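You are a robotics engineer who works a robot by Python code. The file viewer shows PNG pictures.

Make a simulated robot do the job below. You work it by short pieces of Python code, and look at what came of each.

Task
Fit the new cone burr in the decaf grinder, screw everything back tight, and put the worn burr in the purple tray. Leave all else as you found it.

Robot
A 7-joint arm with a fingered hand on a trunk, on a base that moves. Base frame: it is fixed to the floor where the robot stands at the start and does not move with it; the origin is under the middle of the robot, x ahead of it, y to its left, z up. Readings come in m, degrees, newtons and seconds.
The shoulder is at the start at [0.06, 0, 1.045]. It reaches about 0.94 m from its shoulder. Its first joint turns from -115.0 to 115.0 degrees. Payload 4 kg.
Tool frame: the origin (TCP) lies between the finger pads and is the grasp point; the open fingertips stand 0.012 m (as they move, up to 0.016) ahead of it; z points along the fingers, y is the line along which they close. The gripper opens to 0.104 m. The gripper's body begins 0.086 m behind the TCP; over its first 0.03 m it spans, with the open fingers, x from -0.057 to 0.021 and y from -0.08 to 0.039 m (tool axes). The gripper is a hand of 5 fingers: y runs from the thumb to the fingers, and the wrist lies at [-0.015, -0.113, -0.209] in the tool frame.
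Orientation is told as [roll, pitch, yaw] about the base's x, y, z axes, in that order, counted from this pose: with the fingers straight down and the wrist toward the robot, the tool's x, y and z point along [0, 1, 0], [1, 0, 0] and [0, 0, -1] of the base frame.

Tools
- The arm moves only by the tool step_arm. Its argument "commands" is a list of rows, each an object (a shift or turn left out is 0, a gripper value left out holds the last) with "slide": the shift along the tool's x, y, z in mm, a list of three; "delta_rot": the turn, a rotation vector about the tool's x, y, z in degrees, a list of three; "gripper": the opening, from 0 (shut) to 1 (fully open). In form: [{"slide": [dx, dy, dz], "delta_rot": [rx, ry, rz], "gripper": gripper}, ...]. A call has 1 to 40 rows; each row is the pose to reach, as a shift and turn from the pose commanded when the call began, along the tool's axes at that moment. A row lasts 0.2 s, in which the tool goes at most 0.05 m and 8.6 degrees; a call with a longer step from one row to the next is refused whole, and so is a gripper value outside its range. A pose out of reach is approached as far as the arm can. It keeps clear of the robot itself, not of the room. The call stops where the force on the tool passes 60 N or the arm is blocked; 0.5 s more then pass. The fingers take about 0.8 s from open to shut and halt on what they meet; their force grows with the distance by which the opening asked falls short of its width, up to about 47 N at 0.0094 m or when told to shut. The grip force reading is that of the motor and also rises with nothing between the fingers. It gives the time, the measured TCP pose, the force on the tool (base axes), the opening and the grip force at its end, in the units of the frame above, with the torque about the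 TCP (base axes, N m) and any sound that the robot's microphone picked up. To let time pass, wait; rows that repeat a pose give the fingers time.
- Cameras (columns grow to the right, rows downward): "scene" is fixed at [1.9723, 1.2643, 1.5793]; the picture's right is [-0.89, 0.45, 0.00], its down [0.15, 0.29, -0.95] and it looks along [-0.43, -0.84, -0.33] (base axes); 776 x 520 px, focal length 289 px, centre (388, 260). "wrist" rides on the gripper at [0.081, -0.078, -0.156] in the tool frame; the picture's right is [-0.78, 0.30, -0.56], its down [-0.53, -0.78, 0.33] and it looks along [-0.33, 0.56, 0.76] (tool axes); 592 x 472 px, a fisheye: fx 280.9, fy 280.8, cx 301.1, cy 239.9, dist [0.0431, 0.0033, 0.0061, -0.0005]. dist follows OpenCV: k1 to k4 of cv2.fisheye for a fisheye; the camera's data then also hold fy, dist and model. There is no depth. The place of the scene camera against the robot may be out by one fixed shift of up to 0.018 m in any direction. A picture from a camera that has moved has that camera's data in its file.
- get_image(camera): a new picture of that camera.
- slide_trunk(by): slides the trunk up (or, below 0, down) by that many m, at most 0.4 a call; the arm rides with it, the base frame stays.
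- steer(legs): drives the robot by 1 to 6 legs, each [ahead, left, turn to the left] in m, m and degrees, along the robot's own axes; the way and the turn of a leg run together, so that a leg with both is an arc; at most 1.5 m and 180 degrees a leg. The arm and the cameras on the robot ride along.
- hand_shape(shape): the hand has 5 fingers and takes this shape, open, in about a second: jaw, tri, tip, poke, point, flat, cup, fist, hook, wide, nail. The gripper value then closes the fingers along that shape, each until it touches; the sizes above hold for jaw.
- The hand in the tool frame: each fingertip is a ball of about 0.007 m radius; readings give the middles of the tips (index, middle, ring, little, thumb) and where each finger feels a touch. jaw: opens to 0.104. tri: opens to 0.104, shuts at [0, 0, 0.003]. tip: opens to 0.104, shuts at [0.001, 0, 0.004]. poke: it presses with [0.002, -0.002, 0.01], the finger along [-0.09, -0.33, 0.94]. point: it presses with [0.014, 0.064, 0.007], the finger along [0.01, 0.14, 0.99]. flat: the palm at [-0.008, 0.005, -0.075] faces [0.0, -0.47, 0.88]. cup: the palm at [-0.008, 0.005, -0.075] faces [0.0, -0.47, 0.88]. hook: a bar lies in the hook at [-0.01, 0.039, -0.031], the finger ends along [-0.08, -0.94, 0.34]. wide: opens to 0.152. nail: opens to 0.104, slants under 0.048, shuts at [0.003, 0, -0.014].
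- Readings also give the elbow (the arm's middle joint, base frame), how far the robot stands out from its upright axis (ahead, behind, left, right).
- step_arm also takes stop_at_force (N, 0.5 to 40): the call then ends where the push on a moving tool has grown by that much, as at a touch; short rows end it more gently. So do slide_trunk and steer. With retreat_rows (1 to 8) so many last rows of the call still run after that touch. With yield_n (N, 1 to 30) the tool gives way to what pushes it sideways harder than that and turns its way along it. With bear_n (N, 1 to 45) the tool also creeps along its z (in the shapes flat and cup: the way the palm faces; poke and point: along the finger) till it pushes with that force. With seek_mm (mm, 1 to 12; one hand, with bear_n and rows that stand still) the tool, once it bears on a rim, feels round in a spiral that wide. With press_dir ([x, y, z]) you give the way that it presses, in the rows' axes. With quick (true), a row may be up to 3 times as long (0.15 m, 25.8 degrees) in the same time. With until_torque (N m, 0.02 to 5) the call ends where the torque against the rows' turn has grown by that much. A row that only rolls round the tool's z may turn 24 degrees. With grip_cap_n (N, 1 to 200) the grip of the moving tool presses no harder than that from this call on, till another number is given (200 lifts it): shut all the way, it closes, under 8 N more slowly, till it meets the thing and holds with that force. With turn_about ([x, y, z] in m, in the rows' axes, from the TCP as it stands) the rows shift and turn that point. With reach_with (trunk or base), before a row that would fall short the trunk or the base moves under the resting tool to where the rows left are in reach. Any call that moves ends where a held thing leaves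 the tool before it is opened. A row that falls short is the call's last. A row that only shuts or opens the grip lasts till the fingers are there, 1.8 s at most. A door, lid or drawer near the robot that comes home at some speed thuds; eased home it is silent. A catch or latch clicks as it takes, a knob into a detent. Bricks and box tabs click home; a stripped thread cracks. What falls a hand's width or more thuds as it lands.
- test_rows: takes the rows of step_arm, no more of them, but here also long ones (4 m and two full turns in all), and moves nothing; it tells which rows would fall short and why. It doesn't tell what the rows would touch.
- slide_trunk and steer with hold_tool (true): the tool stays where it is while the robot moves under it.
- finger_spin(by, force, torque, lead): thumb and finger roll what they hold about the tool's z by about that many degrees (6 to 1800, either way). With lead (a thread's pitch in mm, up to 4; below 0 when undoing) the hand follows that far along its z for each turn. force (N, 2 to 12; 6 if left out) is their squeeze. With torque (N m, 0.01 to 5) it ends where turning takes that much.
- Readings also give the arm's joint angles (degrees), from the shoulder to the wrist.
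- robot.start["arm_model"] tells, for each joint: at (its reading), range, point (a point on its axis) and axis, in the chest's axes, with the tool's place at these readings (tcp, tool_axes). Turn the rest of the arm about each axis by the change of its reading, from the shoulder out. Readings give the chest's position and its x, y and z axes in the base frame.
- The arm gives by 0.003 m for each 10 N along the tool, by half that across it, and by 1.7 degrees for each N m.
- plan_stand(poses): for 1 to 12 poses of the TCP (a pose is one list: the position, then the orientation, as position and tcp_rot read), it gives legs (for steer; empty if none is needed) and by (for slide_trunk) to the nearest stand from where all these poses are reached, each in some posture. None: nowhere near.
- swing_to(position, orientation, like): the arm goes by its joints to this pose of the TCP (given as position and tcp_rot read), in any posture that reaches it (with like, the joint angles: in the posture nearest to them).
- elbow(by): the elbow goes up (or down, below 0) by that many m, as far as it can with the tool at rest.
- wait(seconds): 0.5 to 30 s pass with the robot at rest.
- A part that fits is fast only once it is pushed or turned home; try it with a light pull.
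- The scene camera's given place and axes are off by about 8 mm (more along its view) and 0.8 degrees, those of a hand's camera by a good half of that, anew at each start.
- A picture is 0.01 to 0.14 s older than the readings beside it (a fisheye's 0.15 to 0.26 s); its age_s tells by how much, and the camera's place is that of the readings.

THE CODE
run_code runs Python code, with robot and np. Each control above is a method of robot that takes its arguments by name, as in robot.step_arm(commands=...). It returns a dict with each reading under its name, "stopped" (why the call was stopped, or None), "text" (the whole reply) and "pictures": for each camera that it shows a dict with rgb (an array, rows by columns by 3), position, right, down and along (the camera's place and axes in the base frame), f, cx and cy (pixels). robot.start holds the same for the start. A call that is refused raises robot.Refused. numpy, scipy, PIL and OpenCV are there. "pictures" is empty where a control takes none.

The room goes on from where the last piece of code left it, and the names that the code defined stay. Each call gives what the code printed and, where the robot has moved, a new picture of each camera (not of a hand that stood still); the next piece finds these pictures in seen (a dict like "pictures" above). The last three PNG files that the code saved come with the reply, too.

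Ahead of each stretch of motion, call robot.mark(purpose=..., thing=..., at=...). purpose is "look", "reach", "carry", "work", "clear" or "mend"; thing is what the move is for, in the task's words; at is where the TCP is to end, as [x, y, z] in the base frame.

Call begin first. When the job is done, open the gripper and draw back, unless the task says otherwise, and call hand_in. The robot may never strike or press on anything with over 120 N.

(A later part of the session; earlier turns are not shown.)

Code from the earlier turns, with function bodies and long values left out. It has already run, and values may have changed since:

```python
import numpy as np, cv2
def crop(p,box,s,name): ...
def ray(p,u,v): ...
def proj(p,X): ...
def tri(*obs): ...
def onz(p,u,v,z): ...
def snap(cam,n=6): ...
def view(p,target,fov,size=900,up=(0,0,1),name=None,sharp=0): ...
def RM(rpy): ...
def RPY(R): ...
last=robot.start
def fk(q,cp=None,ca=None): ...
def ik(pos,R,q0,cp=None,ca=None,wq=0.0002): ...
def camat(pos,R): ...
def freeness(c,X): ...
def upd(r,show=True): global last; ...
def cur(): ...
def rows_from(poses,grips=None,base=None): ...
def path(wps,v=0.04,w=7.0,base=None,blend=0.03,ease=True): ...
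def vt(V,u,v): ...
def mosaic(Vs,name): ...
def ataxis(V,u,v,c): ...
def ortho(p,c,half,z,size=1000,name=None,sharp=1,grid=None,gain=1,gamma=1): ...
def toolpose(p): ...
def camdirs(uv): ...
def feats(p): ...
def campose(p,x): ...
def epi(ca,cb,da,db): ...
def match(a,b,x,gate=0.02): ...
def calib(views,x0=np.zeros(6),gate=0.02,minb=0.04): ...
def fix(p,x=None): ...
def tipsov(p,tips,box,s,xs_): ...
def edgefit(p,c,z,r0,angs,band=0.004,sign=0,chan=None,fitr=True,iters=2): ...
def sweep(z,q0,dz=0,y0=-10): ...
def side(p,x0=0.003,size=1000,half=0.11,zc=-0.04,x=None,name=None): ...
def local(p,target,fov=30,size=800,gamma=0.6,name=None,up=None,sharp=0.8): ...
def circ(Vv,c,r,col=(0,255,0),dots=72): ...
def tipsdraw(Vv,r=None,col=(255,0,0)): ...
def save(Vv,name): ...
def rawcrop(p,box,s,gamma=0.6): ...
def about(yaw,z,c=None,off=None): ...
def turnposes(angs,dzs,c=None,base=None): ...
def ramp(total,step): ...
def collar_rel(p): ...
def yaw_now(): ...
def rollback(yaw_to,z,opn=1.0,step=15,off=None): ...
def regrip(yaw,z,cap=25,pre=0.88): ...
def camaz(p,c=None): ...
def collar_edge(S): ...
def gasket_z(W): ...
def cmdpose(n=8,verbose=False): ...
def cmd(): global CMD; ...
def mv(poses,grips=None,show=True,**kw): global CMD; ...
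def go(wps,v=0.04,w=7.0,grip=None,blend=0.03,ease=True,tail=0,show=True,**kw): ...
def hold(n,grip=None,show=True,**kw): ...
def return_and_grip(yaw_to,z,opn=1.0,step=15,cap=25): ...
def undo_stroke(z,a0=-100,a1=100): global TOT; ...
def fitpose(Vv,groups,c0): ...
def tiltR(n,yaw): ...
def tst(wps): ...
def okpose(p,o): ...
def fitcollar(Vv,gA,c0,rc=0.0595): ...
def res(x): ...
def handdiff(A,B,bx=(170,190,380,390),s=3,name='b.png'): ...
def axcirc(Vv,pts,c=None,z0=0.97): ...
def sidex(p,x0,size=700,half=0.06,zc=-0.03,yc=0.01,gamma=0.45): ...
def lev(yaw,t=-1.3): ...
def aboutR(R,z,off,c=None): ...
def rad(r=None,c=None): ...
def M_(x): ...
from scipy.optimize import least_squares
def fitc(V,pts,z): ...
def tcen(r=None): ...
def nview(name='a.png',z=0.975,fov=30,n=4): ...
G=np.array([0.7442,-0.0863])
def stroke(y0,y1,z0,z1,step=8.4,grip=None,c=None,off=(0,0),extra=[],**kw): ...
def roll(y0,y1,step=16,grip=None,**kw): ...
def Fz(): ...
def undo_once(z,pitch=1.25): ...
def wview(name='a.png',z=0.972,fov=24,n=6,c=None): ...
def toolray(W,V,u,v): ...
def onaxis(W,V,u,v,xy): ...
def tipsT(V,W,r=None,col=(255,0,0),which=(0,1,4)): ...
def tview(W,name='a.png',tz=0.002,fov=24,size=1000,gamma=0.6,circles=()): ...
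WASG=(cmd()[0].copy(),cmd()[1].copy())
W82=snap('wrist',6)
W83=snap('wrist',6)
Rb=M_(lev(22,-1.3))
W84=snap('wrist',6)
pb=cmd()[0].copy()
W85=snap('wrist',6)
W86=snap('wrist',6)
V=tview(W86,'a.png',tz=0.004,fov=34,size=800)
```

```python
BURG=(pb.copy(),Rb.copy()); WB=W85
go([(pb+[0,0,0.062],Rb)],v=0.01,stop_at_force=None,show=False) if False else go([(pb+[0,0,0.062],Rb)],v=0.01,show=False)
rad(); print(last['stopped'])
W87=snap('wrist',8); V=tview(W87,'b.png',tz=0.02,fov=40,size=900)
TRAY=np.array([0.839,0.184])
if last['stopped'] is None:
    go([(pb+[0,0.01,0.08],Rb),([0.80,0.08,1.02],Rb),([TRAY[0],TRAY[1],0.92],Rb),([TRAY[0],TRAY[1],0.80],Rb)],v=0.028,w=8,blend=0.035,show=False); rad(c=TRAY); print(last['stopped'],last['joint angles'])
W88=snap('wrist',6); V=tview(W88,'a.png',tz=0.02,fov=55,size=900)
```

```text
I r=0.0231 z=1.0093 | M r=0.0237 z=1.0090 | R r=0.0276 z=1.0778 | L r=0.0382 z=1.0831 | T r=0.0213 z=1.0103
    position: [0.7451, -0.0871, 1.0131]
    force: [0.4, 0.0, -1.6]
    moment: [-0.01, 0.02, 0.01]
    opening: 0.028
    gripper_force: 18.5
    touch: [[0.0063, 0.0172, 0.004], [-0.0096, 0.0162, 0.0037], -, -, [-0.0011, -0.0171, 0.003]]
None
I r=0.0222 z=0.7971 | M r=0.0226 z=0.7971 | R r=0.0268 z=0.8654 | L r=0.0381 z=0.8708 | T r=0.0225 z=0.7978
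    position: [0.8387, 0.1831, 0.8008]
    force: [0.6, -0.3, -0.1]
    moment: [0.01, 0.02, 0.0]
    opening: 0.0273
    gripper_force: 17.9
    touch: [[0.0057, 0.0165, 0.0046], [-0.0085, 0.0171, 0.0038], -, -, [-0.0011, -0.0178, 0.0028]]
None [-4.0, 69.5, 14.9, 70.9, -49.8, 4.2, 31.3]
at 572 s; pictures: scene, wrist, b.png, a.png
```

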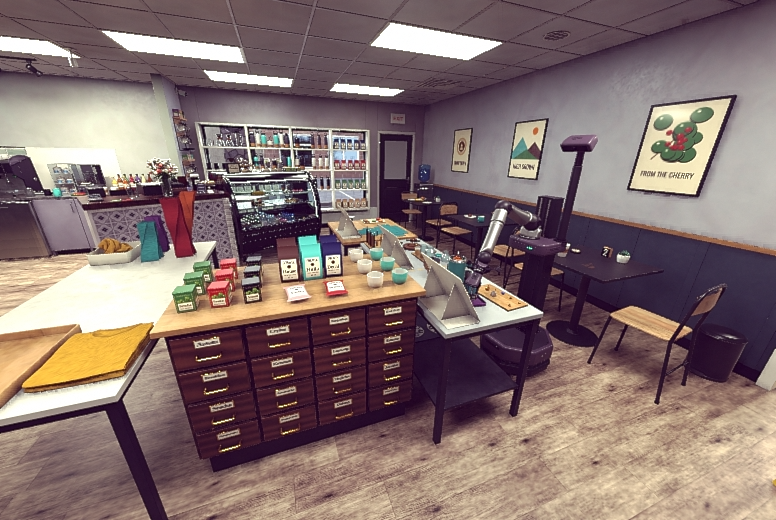

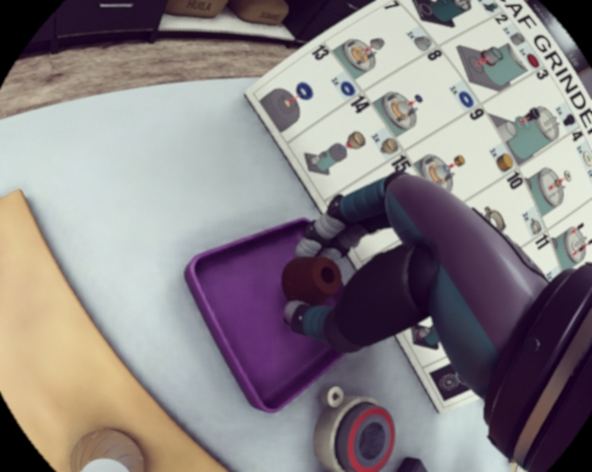

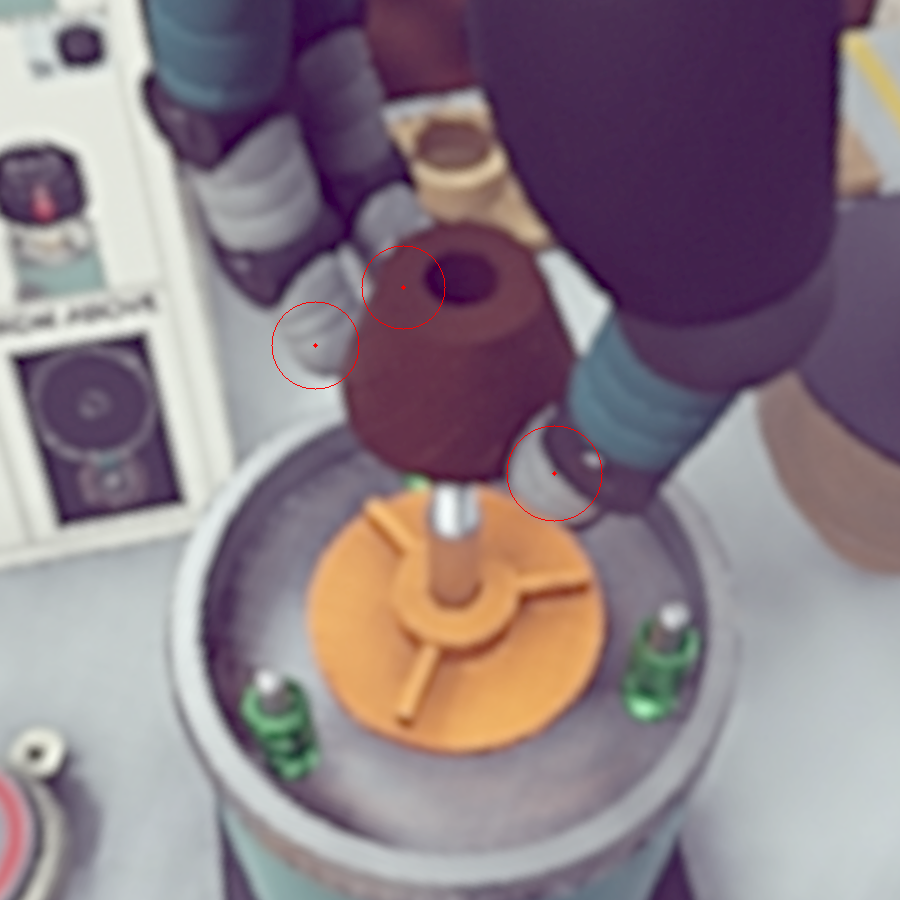

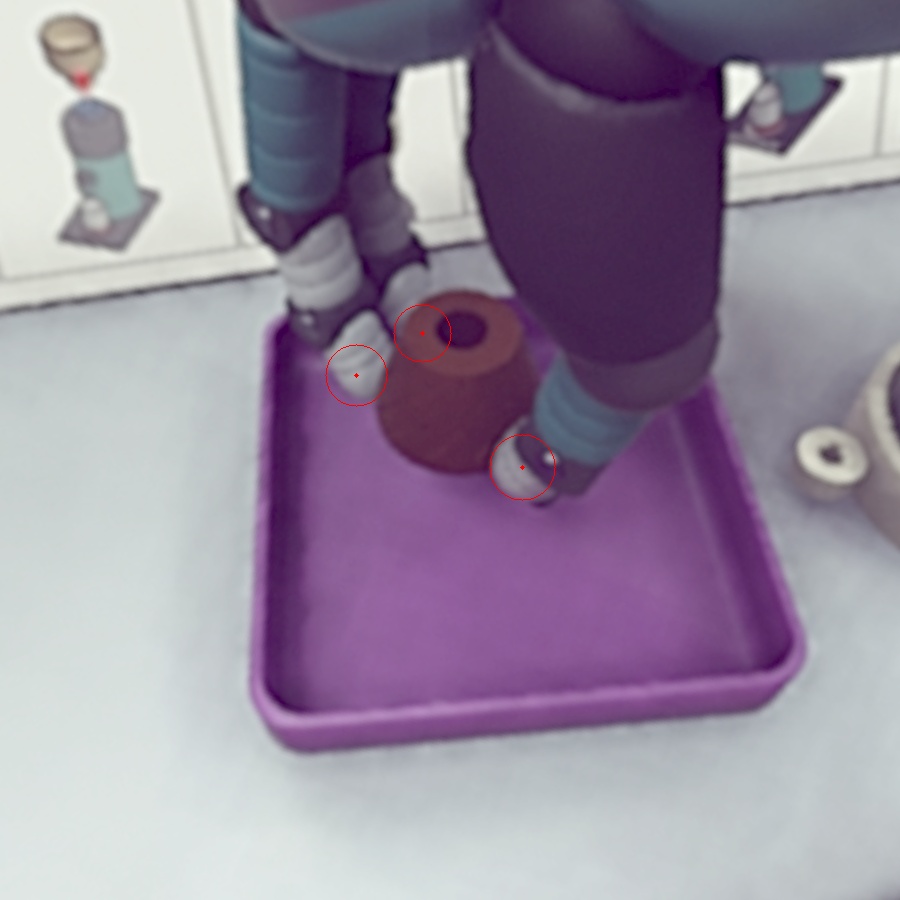

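```python
go([([TRAY[0],TRAY[1],0.782],Rb)],v=0.008,show=False)
go([([TRAY[0],TRAY[1],0.770],Rb)],v=0.002,ease=False,stop_at_force=1.8,show=False); rad(c=TRAY); print(last['stopped'],cmd()[0])
robot.mark(purpose='clear',thing='worn cone burr',at=[TRAY[0],TRAY[1],0.84])
p0=cmd()[0].copy()
mv([(p0+[0,0,0.0005],Rb)]*3,grips=[0.42]*3,show=False); print(last['text'][-200:])
W89=snap('wrist',6); V=tview(W89,'b.png',tz=0.005,fov=45,size=800)
NB=np.array([0.6857,0.1880]); Rb2=M_(lev(22,-1.3))
robot.mark(purpose='reach',thing='new cone burr',at=[NB[0],NB[1],0.783])
go([(p0+[0,0,0.055],Rb),([0.76,0.186,0.86],Rb2),([NB[0],NB[1],0.85],Rb2),([NB[0],NB[1],0.815],Rb2)],v=0.025,blend=0.02,grip=0.45,show=False); rad(c=NB); print(last['joint angles'])
W90=snap('wrist',8); V=tview(W90,'a.png',tz=0.02,fov=30,circles=[([NB[0],NB[1],0.801],0.012),([NB[0],NB[1],0.777],0.018)])
```

```text
I r=0.0223 z=0.7719 | M r=0.0230 z=0.7716 | R r=0.0262 z=0.8399 | L r=0.0375 z=0.8453 | T r=0.0217 z=0.7724
    position: [0.8392, 0.1838, 0.7753]
    force: [0.4, -0.7, 0.3]
    moment: [-0.03, 0.04, 0.0]
    opening: 0.0273
    gripper_force: 17.4
    touch: [[0.0058, 0.017, 0.004], [-0.0092, 0.0169, 0.0049], -, -, [-0.0013, -0.0168, 0.0043]]
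    stopped in row 6: the force on the tool changed by as much as was asked; the commanded pose now lies on the row's line, as far along as the tool got
stopped in row 6: the force on the tool changed by as much as was asked; the commanded pose now lies on the row's line, as far along as the tool got [0.839  0.184  0.7764]
 y, heading: [0.131, 0.0033, -0.1]
stands out: [0.773, 0.276, 0.276, 0.276]
chest position: [0.1351, -0.0003, 1.1447]
chest axes: [[1.0, 0.0008, -0.0021], [-0.0008, 1.0, -0.001], [0.0021, 0.001, 1.0]]
I r=0.0328 z=0.8121 | M r=0.0320 z=0.8116 | R r=0.0245 z=0.8697 | L r=0.0350 z=0.8771 | T r=0.0304 z=0.8116
    position: [0.686, 0.1904, 0.8151]
    force: [-0.5, 0.0, -0.1]
    moment: [-0.01, -0.02, 0.01]
    opening: 0.0464
    gripper_force: 0.1
[-31.2, 55.7, -15.4, 104.7, -28.3, -20.7, 35.1]
at 579 s; pictures: scene, wrist, b.png, a.png
```

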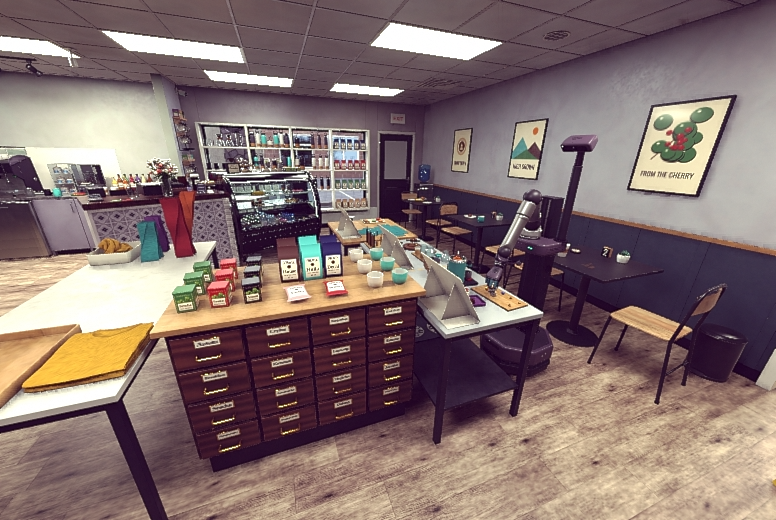

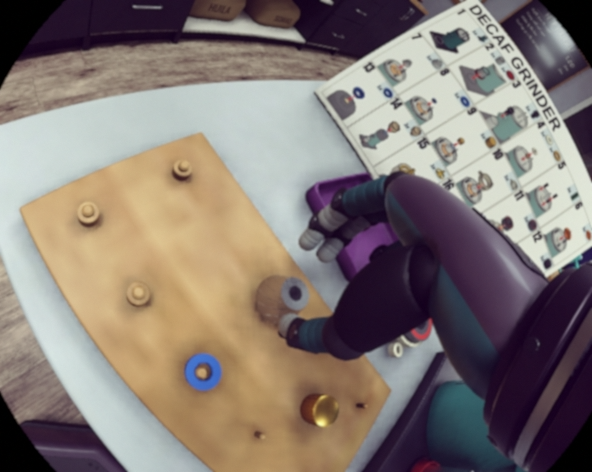

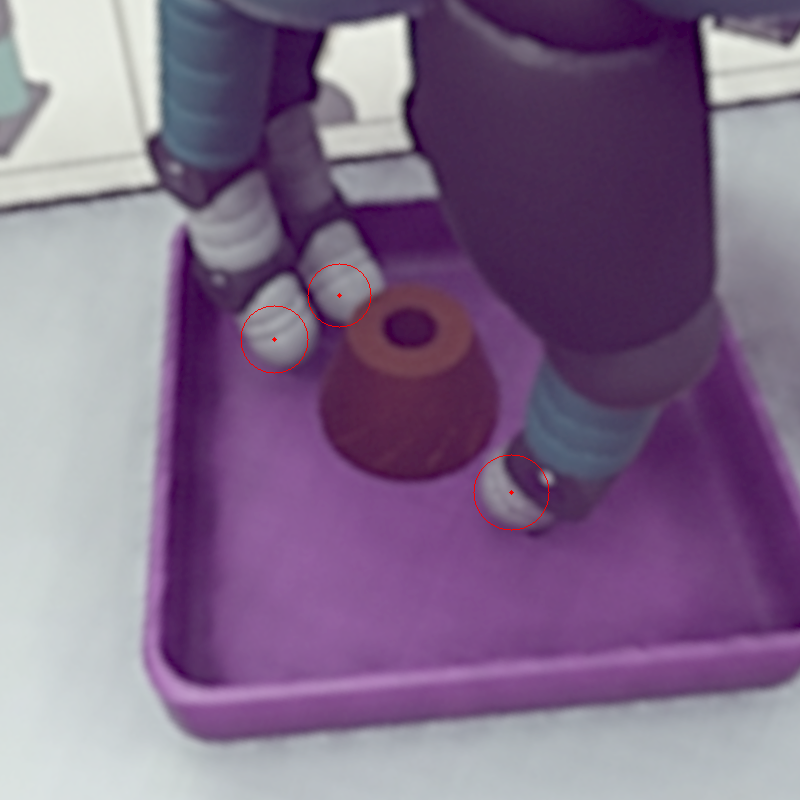

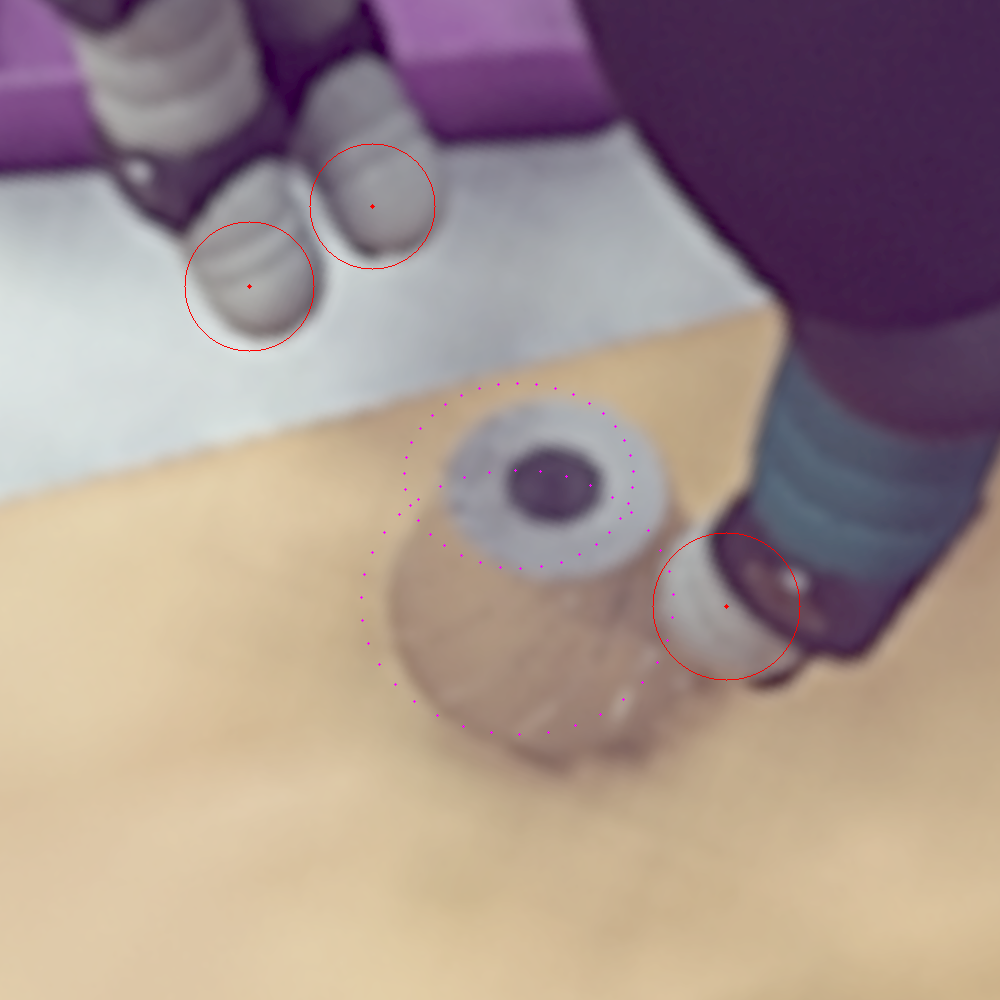

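```python
def incmd(W,V,u,v,z):
    # world point using the commanded pose instead of the noisy picture pose
    o,d=toolray(W,V,u,v); t,Rr=cmd(); o=t+Rr@o; d=Rr@d
    return o+d*(z-o[2])/d[2]
X=incmd(W90,V,555,488,0.801); print(X, onz(V,555,488,0.801), toolpose(W90)[0], cmd()[0])
NB=(X[:2]+onz(V,555,488,0.801)[:2])/2*0.5+X[:2]*0.5; print(NB)
go([([NB[0],NB[1],0.805],Rb2),([NB[0],NB[1],0.789],Rb2)],v=0.008,blend=0.003,grip=0.45,show=False)
go([([NB[0],NB[1],0.782],Rb2)],v=0.0015,ease=False,stop_at_force=1.5,show=False); print(last['stopped'],cmd()[0]); rad(c=NB)
W91=snap('wrist',8); V=tview(W91,'a.png',tz=0.0,fov=30,circles=[([NB[0],NB[1],0.801],0.012),([NB[0],NB[1],0.777],0.018)])
```

```text
[0.6815 0.1838 0.801 ] [0.6824 0.1852 0.801 ] [0.6869 0.1893 0.8146] [0.6857 0.188  0.815 ]
[0.6818 0.1841]
stopped in row 5: the force on the tool changed by as much as was asked; the commanded pose now lies on the row's line, as far along as the tool got [0.6817 0.184  0.7831]
I r=0.0324 z=0.7809 | M r=0.0329 z=0.7804 | R r=0.0266 z=0.8386 | L r=0.0372 z=0.8460 | T r=0.0299 z=0.7805
    position: [0.6833, 0.1845, 0.784]
    force: [0.3, -0.3, 0.4]
    moment: [-0.01, 0.02, -0.01]
    opening: 0.0468
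    gripper_force: 0.1
    stopped in row 5: the force on the tool changed by as much as was asked; the commanded pose now lies on the row's line, as far along as the tool got
at 583 s; pictures: scene, wrist, a.png
```

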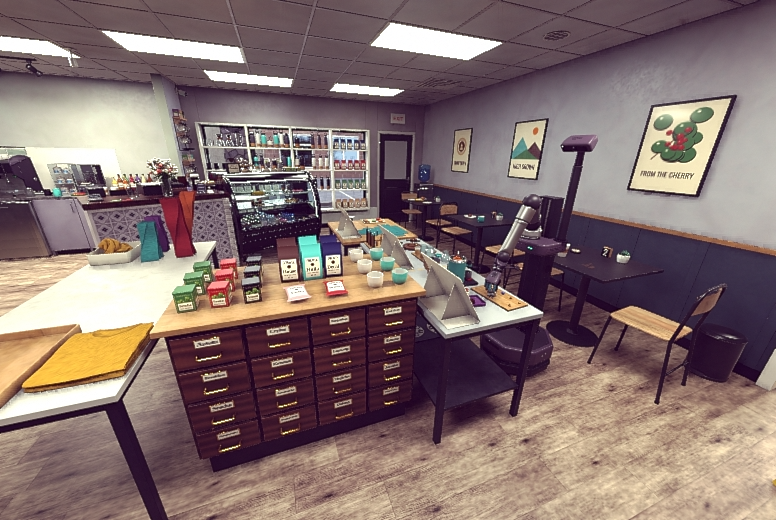

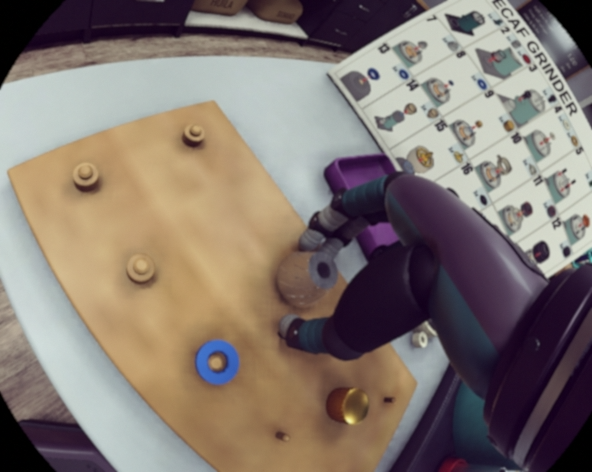

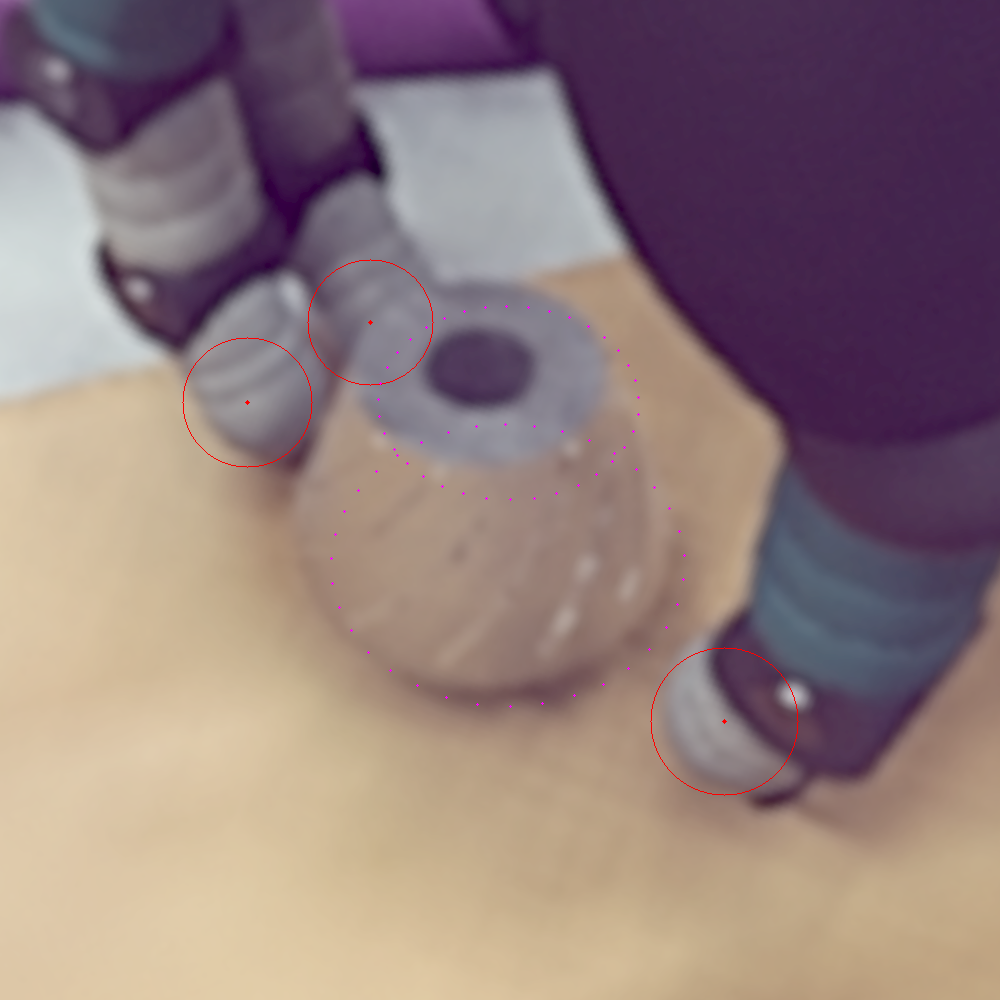

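```python
def fitT(W,V,pts,z):
    P=[]
    for u,v in pts:
        o,d=toolray(W,V,u,v); P.append((o+d*(z-o[2])/d[2])[:2])
    P=np.array(P); s=least_squares(lambda q:np.hypot(*(P-q[:2]).T)-q[2],[P[:,0].mean(),P[:,1].mean(),0.02]); return np.round(s.x,4)
V=tview(W91,None,tz=0.0,fov=30)
for z in (-0.017,-0.020,-0.023): print('top',z,fitT(W91,V,[(353,372),(395,440),(482,464),(570,438),(607,372),(570,305),(482,281)],z))
for z in (0.007,0.004,0.001): print('base',z,fitT(W91,V,[(295,520),(315,595),(385,665),(480,690),(580,668),(645,605),(668,530)],z))
V5=tview(W87,'b.png',tz=0.0,fov=30)
```

```text
top -0.017 [0.     0.003  0.0116]
top -0.02 [0.0019 0.001  0.0113]
top -0.023 [ 0.0037 -0.001   0.0111]
base 0.007 [0.0002 0.0023 0.019 ]
base 0.004 [0.0018 0.0006 0.0186]
base 0.001 [ 0.0033 -0.0011  0.0183]
at 583 s; pictures: b.png
```

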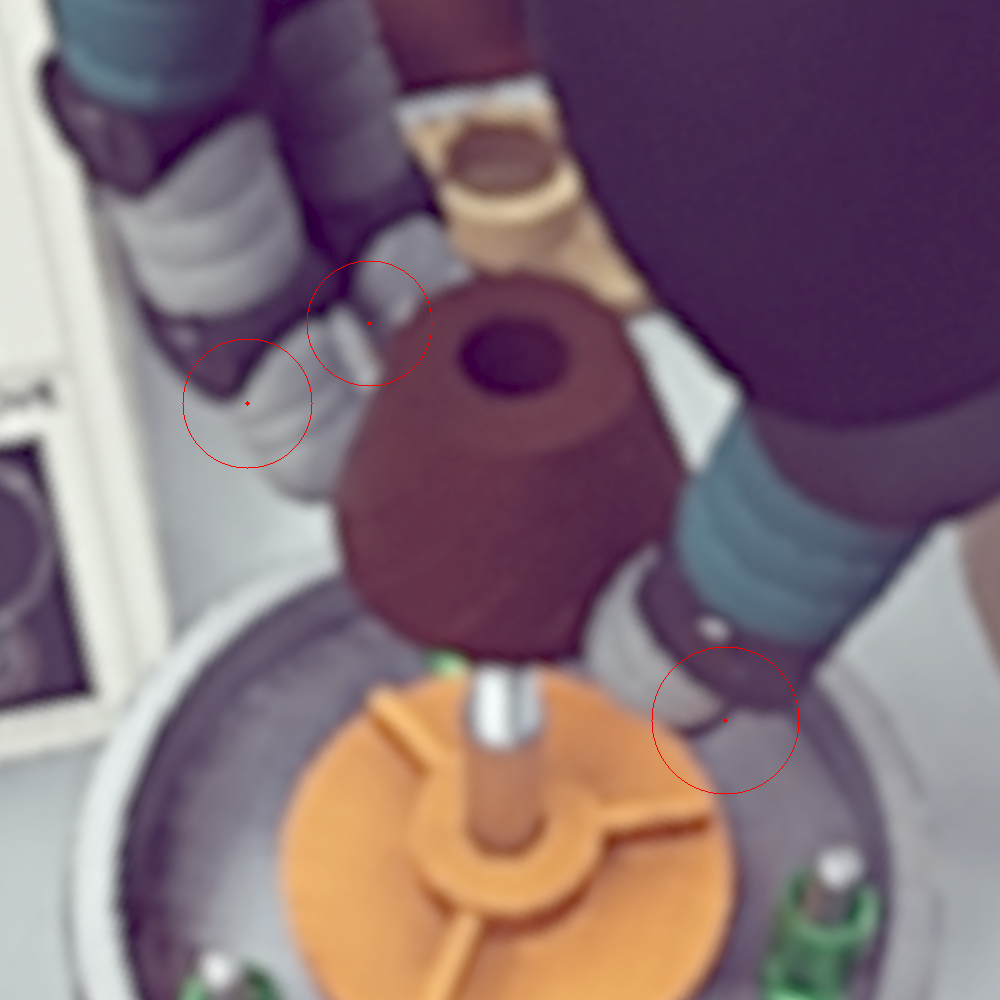

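```python
p0=cmd()[0].copy(); pn=p0+Rb2[:,0]*0.0016+Rb2[:,1]*0.0023; pn[2]=p0[2]+0.0003
mv([(pn,Rb2),(pn,Rb2)],grips=[0.43,0.41],show=False)
hold(2,grip=0.0,grip_cap_n=18,show=False); rad(c=pn); print(last['fingertips'])
W92=snap('wrist',6); V=tview(W92,'b.png',tz=0.0,fov=30,size=800)
robot.mark(purpose='carry',thing='new cone burr',at=[G[0],G[1],0.955])
mv([(pn+[0,0,z],Rb2) for z in (0.002,0.005,0.009,0.013,0.015,0.015,0.015)],show=False); rad(c=pn); print(last['fingertips'],last['stopped'])
W93=snap('wrist',6); V=tview(W93,'a.png',tz=0.0,fov=30,size=800)
```

```text
I r=0.0233 z=0.7823 | M r=0.0209 z=0.7833 | R r=0.0261 z=0.8449 | L r=0.0371 z=0.8517 | T r=0.0240 z=0.7814
    position: [0.6825, 0.1866, 0.785]
    force: [-0.6, 0.1, 0.6]
    mean force: [-0.11, -0.26, 0.24]
    moment: [0.03, 0.01, 0.0]
    opening: 0.0292
    gripper_force: 13.1
    touch: [[0.0082, 0.0163, 0.0037], [-0.0056, 0.014, 0.0035], -, -, [-0.001, -0.0184, 0.0025]]
[[0.0087, 0.0219, 0.0032], [-0.0091, 0.0196, 0.0022], [-0.0253, -0.0063, -0.0601], [-0.0361, -0.0084, -0.0669], [-0.0008, -0.0235, 0.003]]
I r=0.0218 z=0.7946 | M r=0.0207 z=0.7956 | R r=0.0257 z=0.8630 | L r=0.0374 z=0.8677 | T r=0.0224 z=0.7946
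    position: [0.6834, 0.1861, 0.7983]
    force: [-0.2, -0.4, -1.7]
    mean force: [0.13, 0.09, -1.35]
    moment: [0.0, -0.01, 0.02]
    opening: 0.0266
    gripper_force: 18.5
    touch: [[0.0089, 0.0159, 0.0042], [-0.0059, 0.0156, 0.0028], -, -, [0.0005, -0.018, 0.0021]]
[[0.0093, 0.0197, 0.0042], [-0.0092, 0.0183, 0.0032], [-0.0249, -0.0042, -0.0648], [-0.0365, -0.0059, -0.0695], [-0.0001, -0.0225, 0.0032]] None
at 587 s; pictures: scene, wrist, b.png, a.png
```

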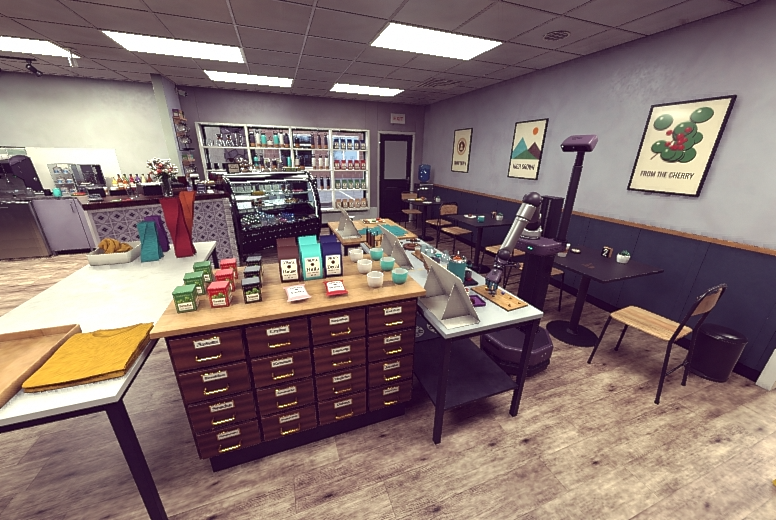

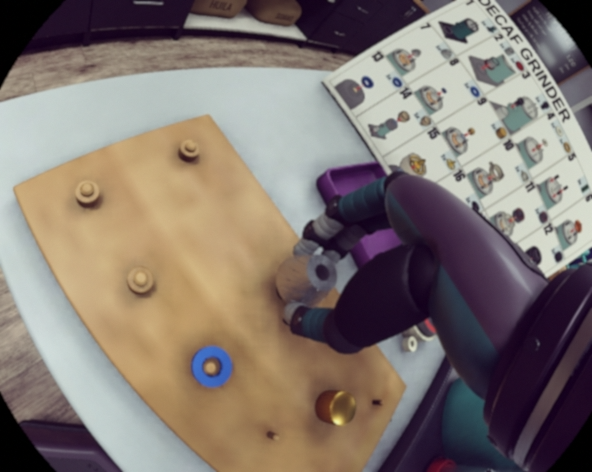

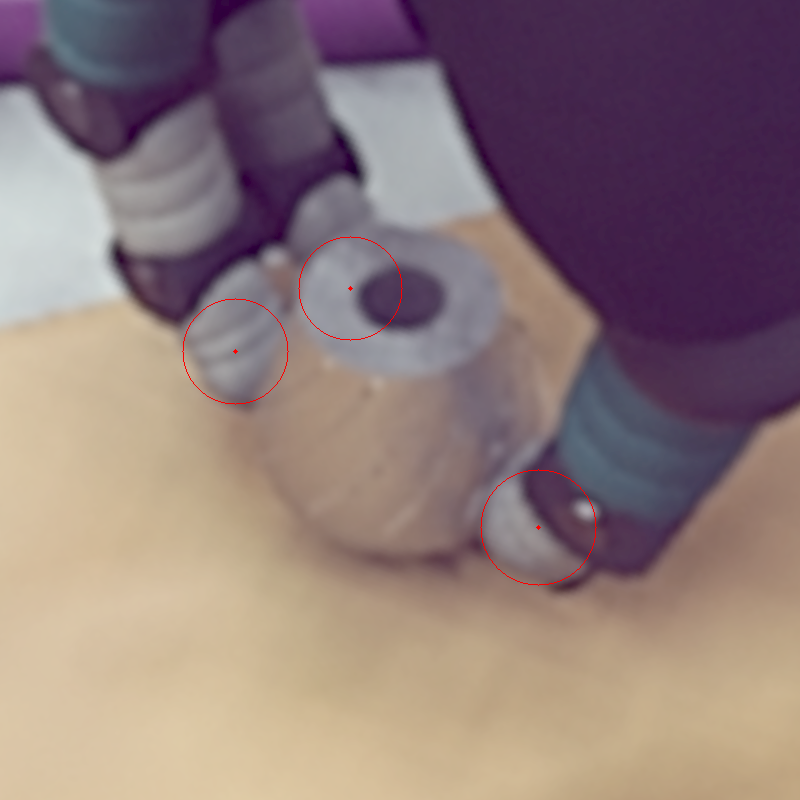

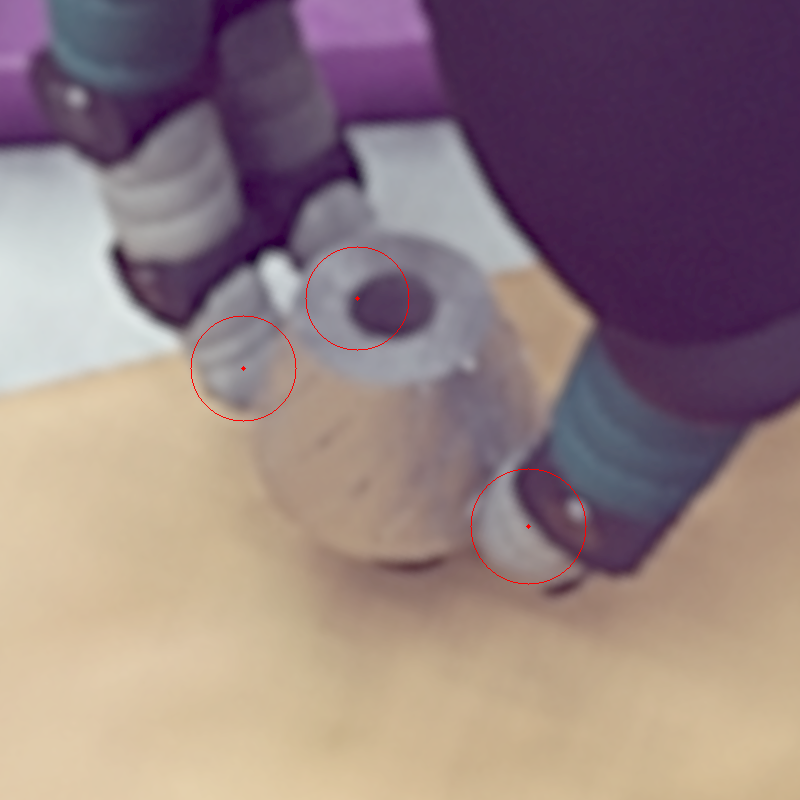

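```python
V=tview(W93,None,tz=0.0,fov=30,size=800)
for z in (-0.017,-0.019,-0.021): print('top',z,fitT(W93,V,[(290,305),(320,360),(392,382),(465,362),(494,308),(465,255),(392,233)],z))
for z in (0.007,0.005,0.003): print('base',z,fitT(W93,V,[(250,440),(275,505),(330,548),(400,563),(465,548),(545,430)],z))
V=tview(W87,None,tz=0.0,fov=30)
for z in (-0.019,-0.021): print('worn top',z,fitT(W87,V,[(390,360),(425,428),(513,455),(600,428),(632,360),(600,298),(513,273)],z))
for z in (0.005,0.003): print('worn base',z,fitT(W87,V,[(335,505),(355,580),(420,642),(515,663),(580,655),(688,490)],z))
ps=np.array([0.7460,-0.0885,1.004])
go([(pn+[0,0,0.06],Rb2),([0.69,0.13,0.98],Rb2),([0.73,-0.04,1.04],Rb2),([ps[0],ps[1],1.03],Rb2),(ps,Rb2)],v=0.028,blend=0.025,tail=2,show=False); rad(); print(last['stopped'],last['joint angles'])
W94=snap('wrist',8); V=tview(W94,'a.png',tz=0.012,fov=34)
```

```text
top -0.017 [0.0004 0.0012 0.0116]
top -0.019 [ 0.0016 -0.0001  0.0115]
top -0.021 [ 0.0028 -0.0013  0.0113]
base 0.007 [ 0.0003 -0.0002  0.0188]
base 0.005 [ 0.0013 -0.0012  0.0186]
base 0.003 [ 0.0023 -0.0023  0.0183]
worn top -0.019 [-0.0016  0.0005  0.0113]
worn top -0.021 [-0.0003 -0.0008  0.0111]
worn base 0.005 [-0.0027  0.0006  0.0182]
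worn base 0.003 [-0.0016 -0.0005  0.018 ]
I r=0.0234 z=1.0001 | M r=0.0222 z=1.0021 | R r=0.0273 z=1.0693 | L r=0.0390 z=1.0739 | T r=0.0224 z=1.0017
    position: [0.7451, -0.0879, 1.0046]
    force: [0.4, 0.7, -0.9]
    mean force: [-0.11, -0.15, -1.4]
    moment: [0.0, 0.05, 0.01]
    opening: 0.0265
    gripper_force: 18.0
    touch: [[0.0092, 0.0168, 0.004], [-0.0057, 0.0147, 0.003], -, -, [-0.0002, -0.0171, 0.0033]]
None [59.2, 53.3, 62.9, 94.3, -45.3, 27.8, -9.1]
at 592 s; pictures: scene, wrist, a.png
```

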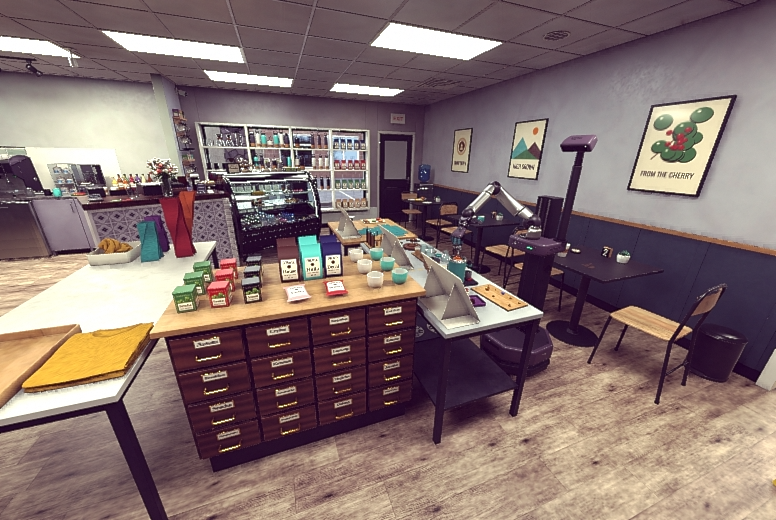

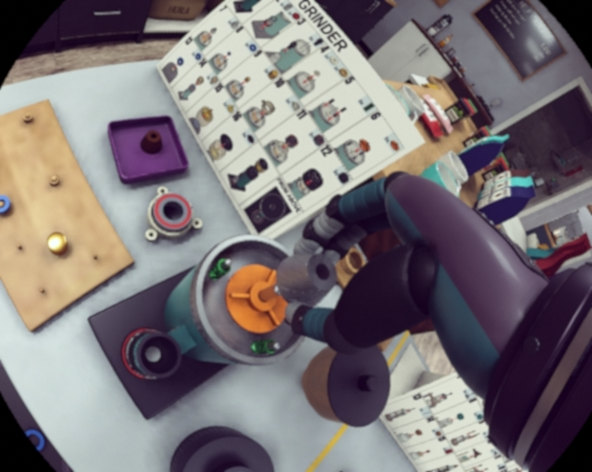

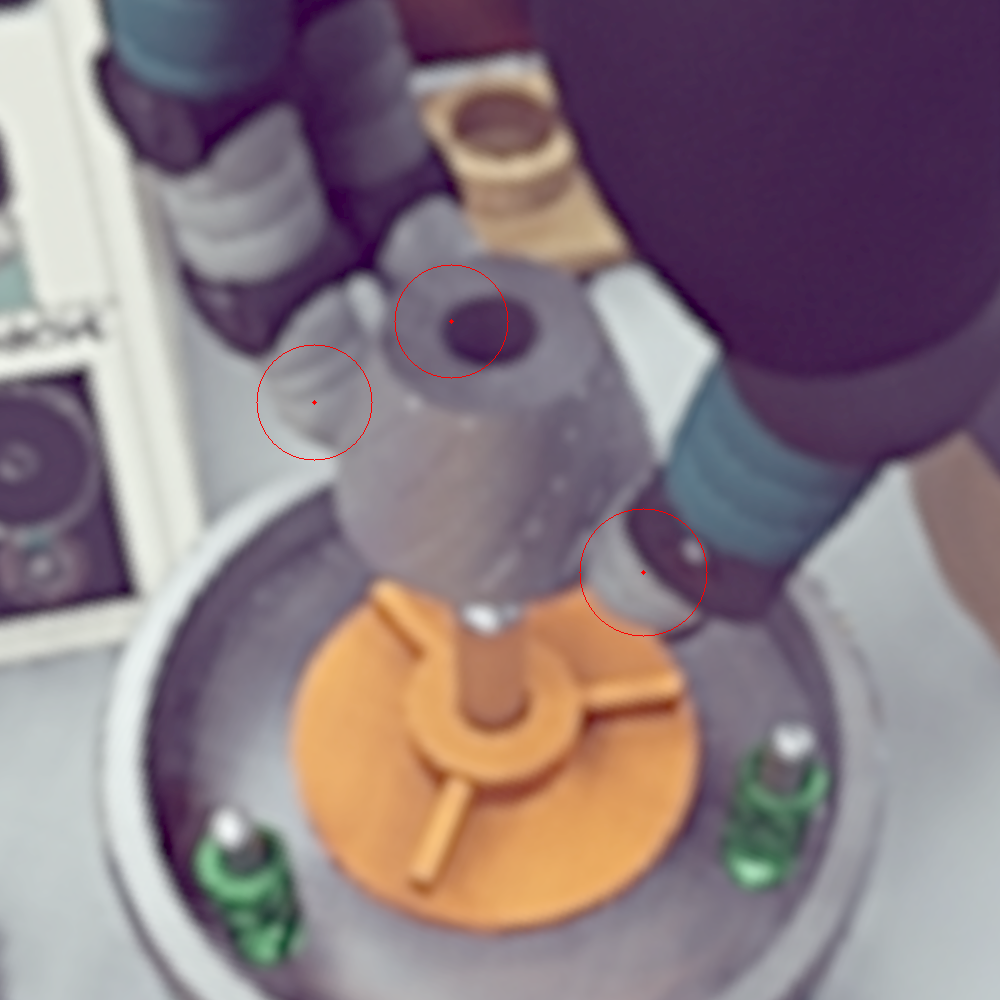

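```python
go([([ps[0],ps[1],0.975],Rb2)],v=0.003,ease=False,stop_at_force=4,show=False); rad(); print(last['stopped'],cmd()[0])
W95=snap('wrist',6); V=tview(W95,'a.png',tz=0.006,fov=34)
```

```text
I r=0.0237 z=0.9724 | M r=0.0238 z=0.9732 | R r=0.0277 z=1.0404 | L r=0.0395 z=1.0450 | T r=0.0199 z=0.9720
    position: [0.7467, -0.088, 0.9757]
    force: [0.7, 0.4, -1.2]
    moment: [0.03, 0.0, 0.0]
    opening: 0.0265
    gripper_force: 17.7
    touch: [[0.0086, 0.0172, 0.0037], [-0.0063, 0.0148, 0.0029], -, -, [0.0006, -0.0169, 0.0028]]
None [ 0.746  -0.0885  0.975 ]
at 594 s; pictures: scene, wrist, a.png
```

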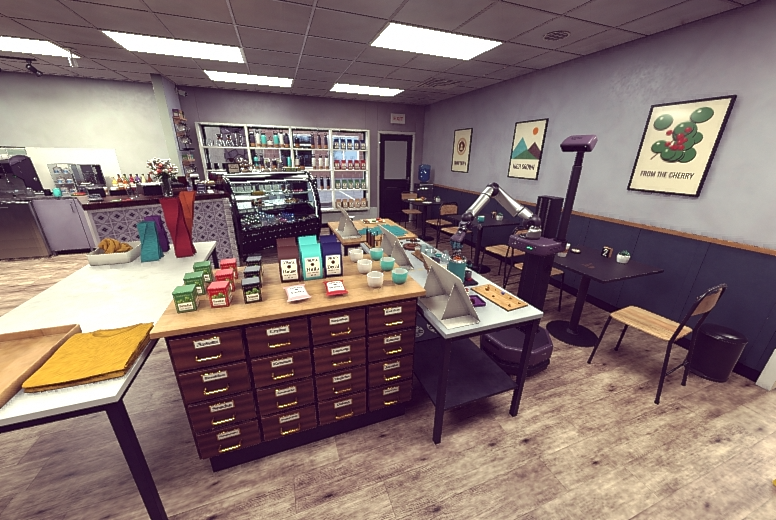

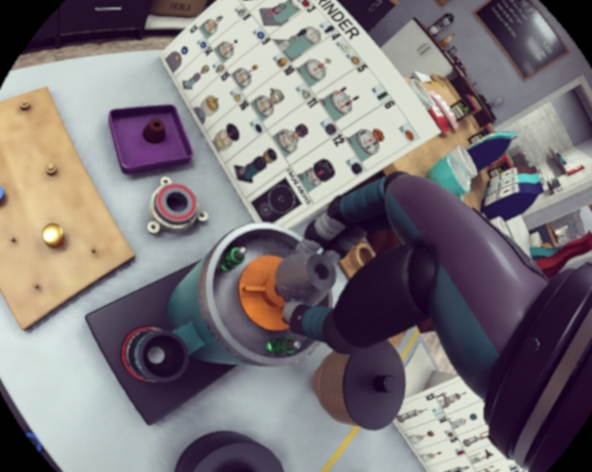

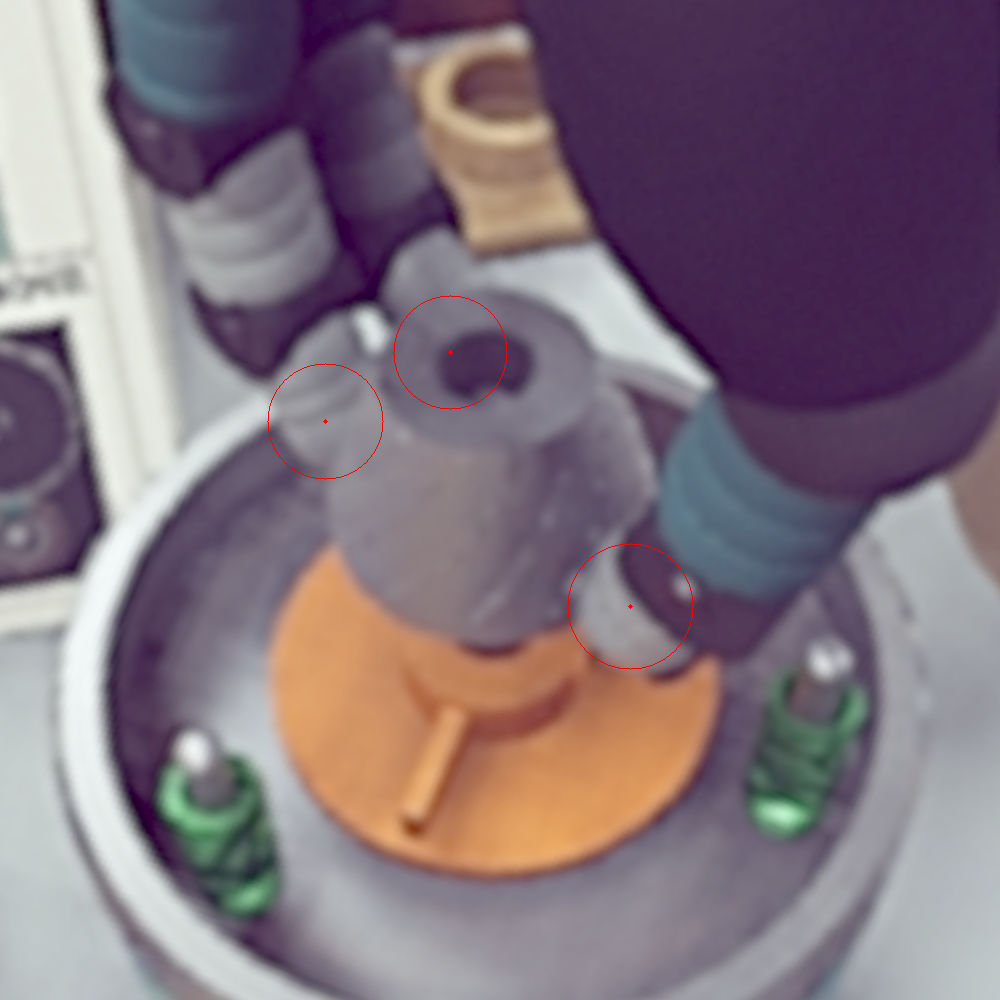

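```python
Rb3=M_(lev(23.5,-1.3))
go([([ps[0],ps[1]+0.0003,0.949],Rb3)],v=0.003,ease=False,stop_at_force=5,show=False); rad(); print(last['stopped'],cmd()[0])
W96=snap('wrist',6); V=tview(W96,'a.png',tz=0.0,fov=34)
```

```text
I r=0.0219 z=0.9479 | M r=0.0223 z=0.9490 | R r=0.0271 z=1.0162 | L r=0.0389 z=1.0208 | T r=0.0214 z=0.9487
    position: [0.7453, -0.0875, 0.9516]
    force: [0.4, -0.2, 1.9]
    moment: [0.04, -0.01, -0.02]
    opening: 0.0271
    gripper_force: 18.0
    touch: [[0.0083, 0.0159, 0.0038], [-0.0063, 0.0146, 0.0029], -, -, [-0.0004, -0.0172, 0.0031]]
None [ 0.746  -0.0882  0.949 ]
at 597 s; pictures: scene, wrist, a.png
```

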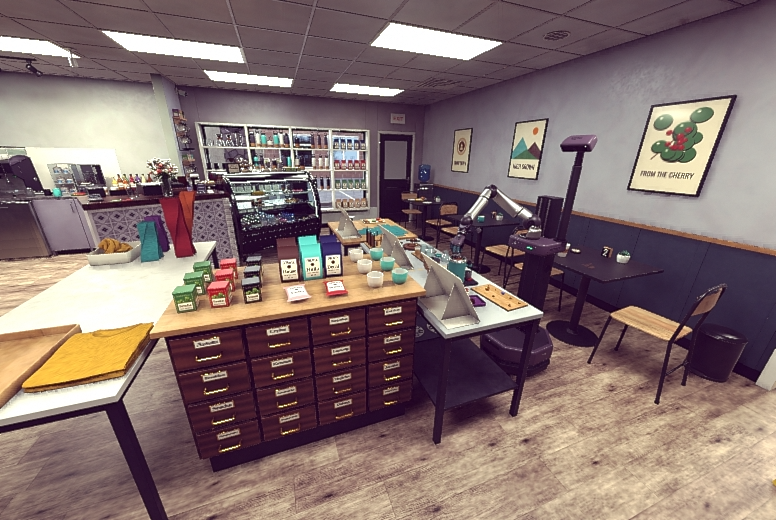

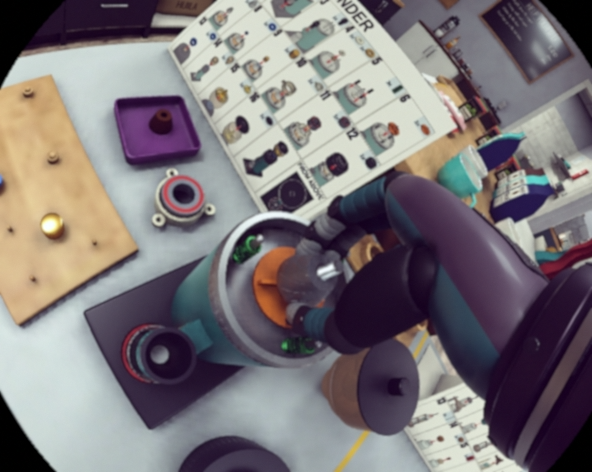

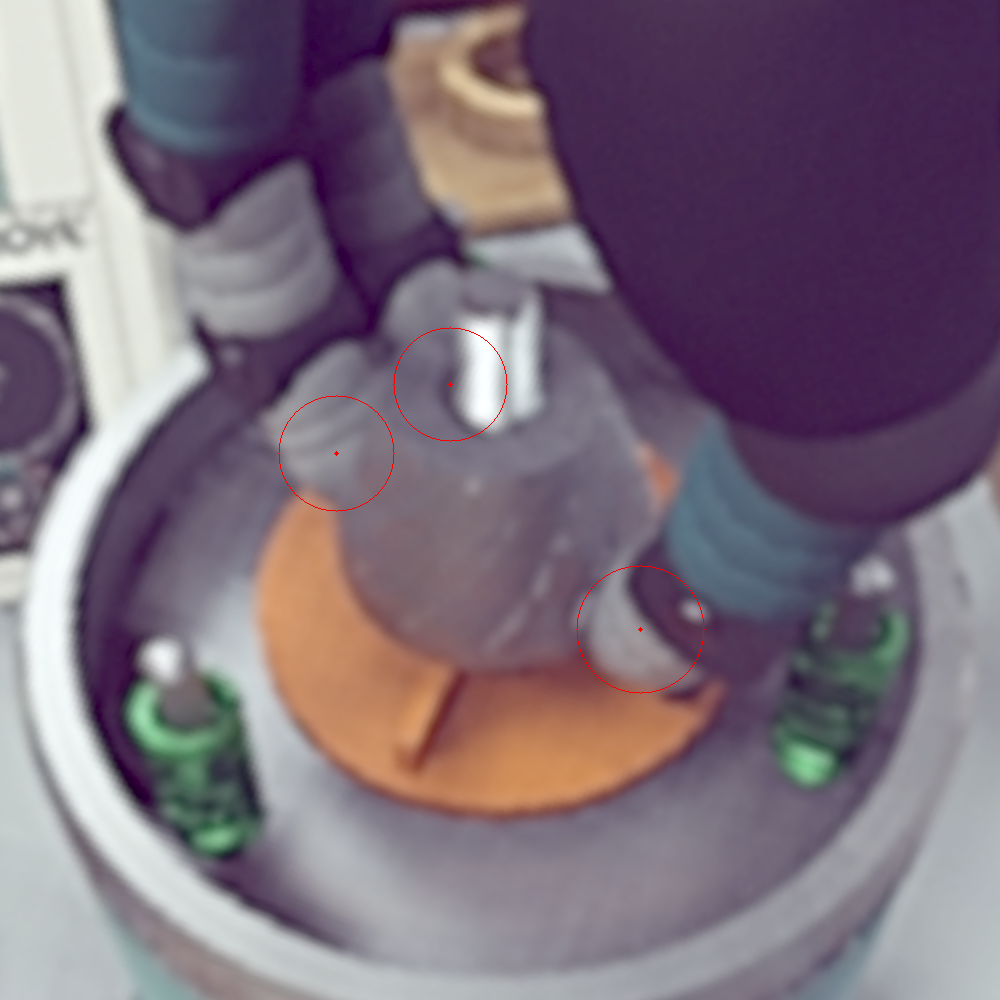

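```python
robot.mark(purpose='clear',thing='new cone burr',at=[G[0],G[1],1.02])
p0=cmd()[0].copy()
mv([(p0+[0,0,0.002],Rb3)]*3,grips=[0.40]*3,show=False)
W97=snap('wrist',6); V=tview(W97,'b.png',tz=0.004,fov=34)
pw2,Rw2=WASG; 
robot.mark(purpose='reach',thing='washer',at=pw2.tolist())
go([(p0+[0,0,0.035],Rb3),(p0+[0,0,0.075],Rb3),([0.66,0.08,1.0],Rw2),([pw2[0],pw2[1],0.90],Rw2),(pw2+[0,0,0.012],Rw2),(pw2+[0,0,0.0005],Rw2)],v=0.026,blend=0.012,grip=0.34,tail=3,show=False); rad(c=pw2); print(last['joint angles'])
W98=snap('wrist',8); V=tview(W98,'a.png',tz=0.004,size=700)
```

```text
I r=0.0243 z=0.7839 | M r=0.0229 z=0.7837 | R r=0.0269 z=0.8423 | L r=0.0376 z=0.8482 | T r=0.0285 z=0.7832
    position: [0.6033, 0.1894, 0.7875]
    force: [-0.3, 0.2, 0.0]
    mean force: [0.22, -0.01, 0.17]
    moment: [0.03, -0.01, 0.04]
    opening: 0.0359
    gripper_force: 0.0
[-58.1, 64.2, -33.2, 117.1, -10.7, -29.8, 51.5]
at 604 s; pictures: scene, wrist, b.png, a.png
```

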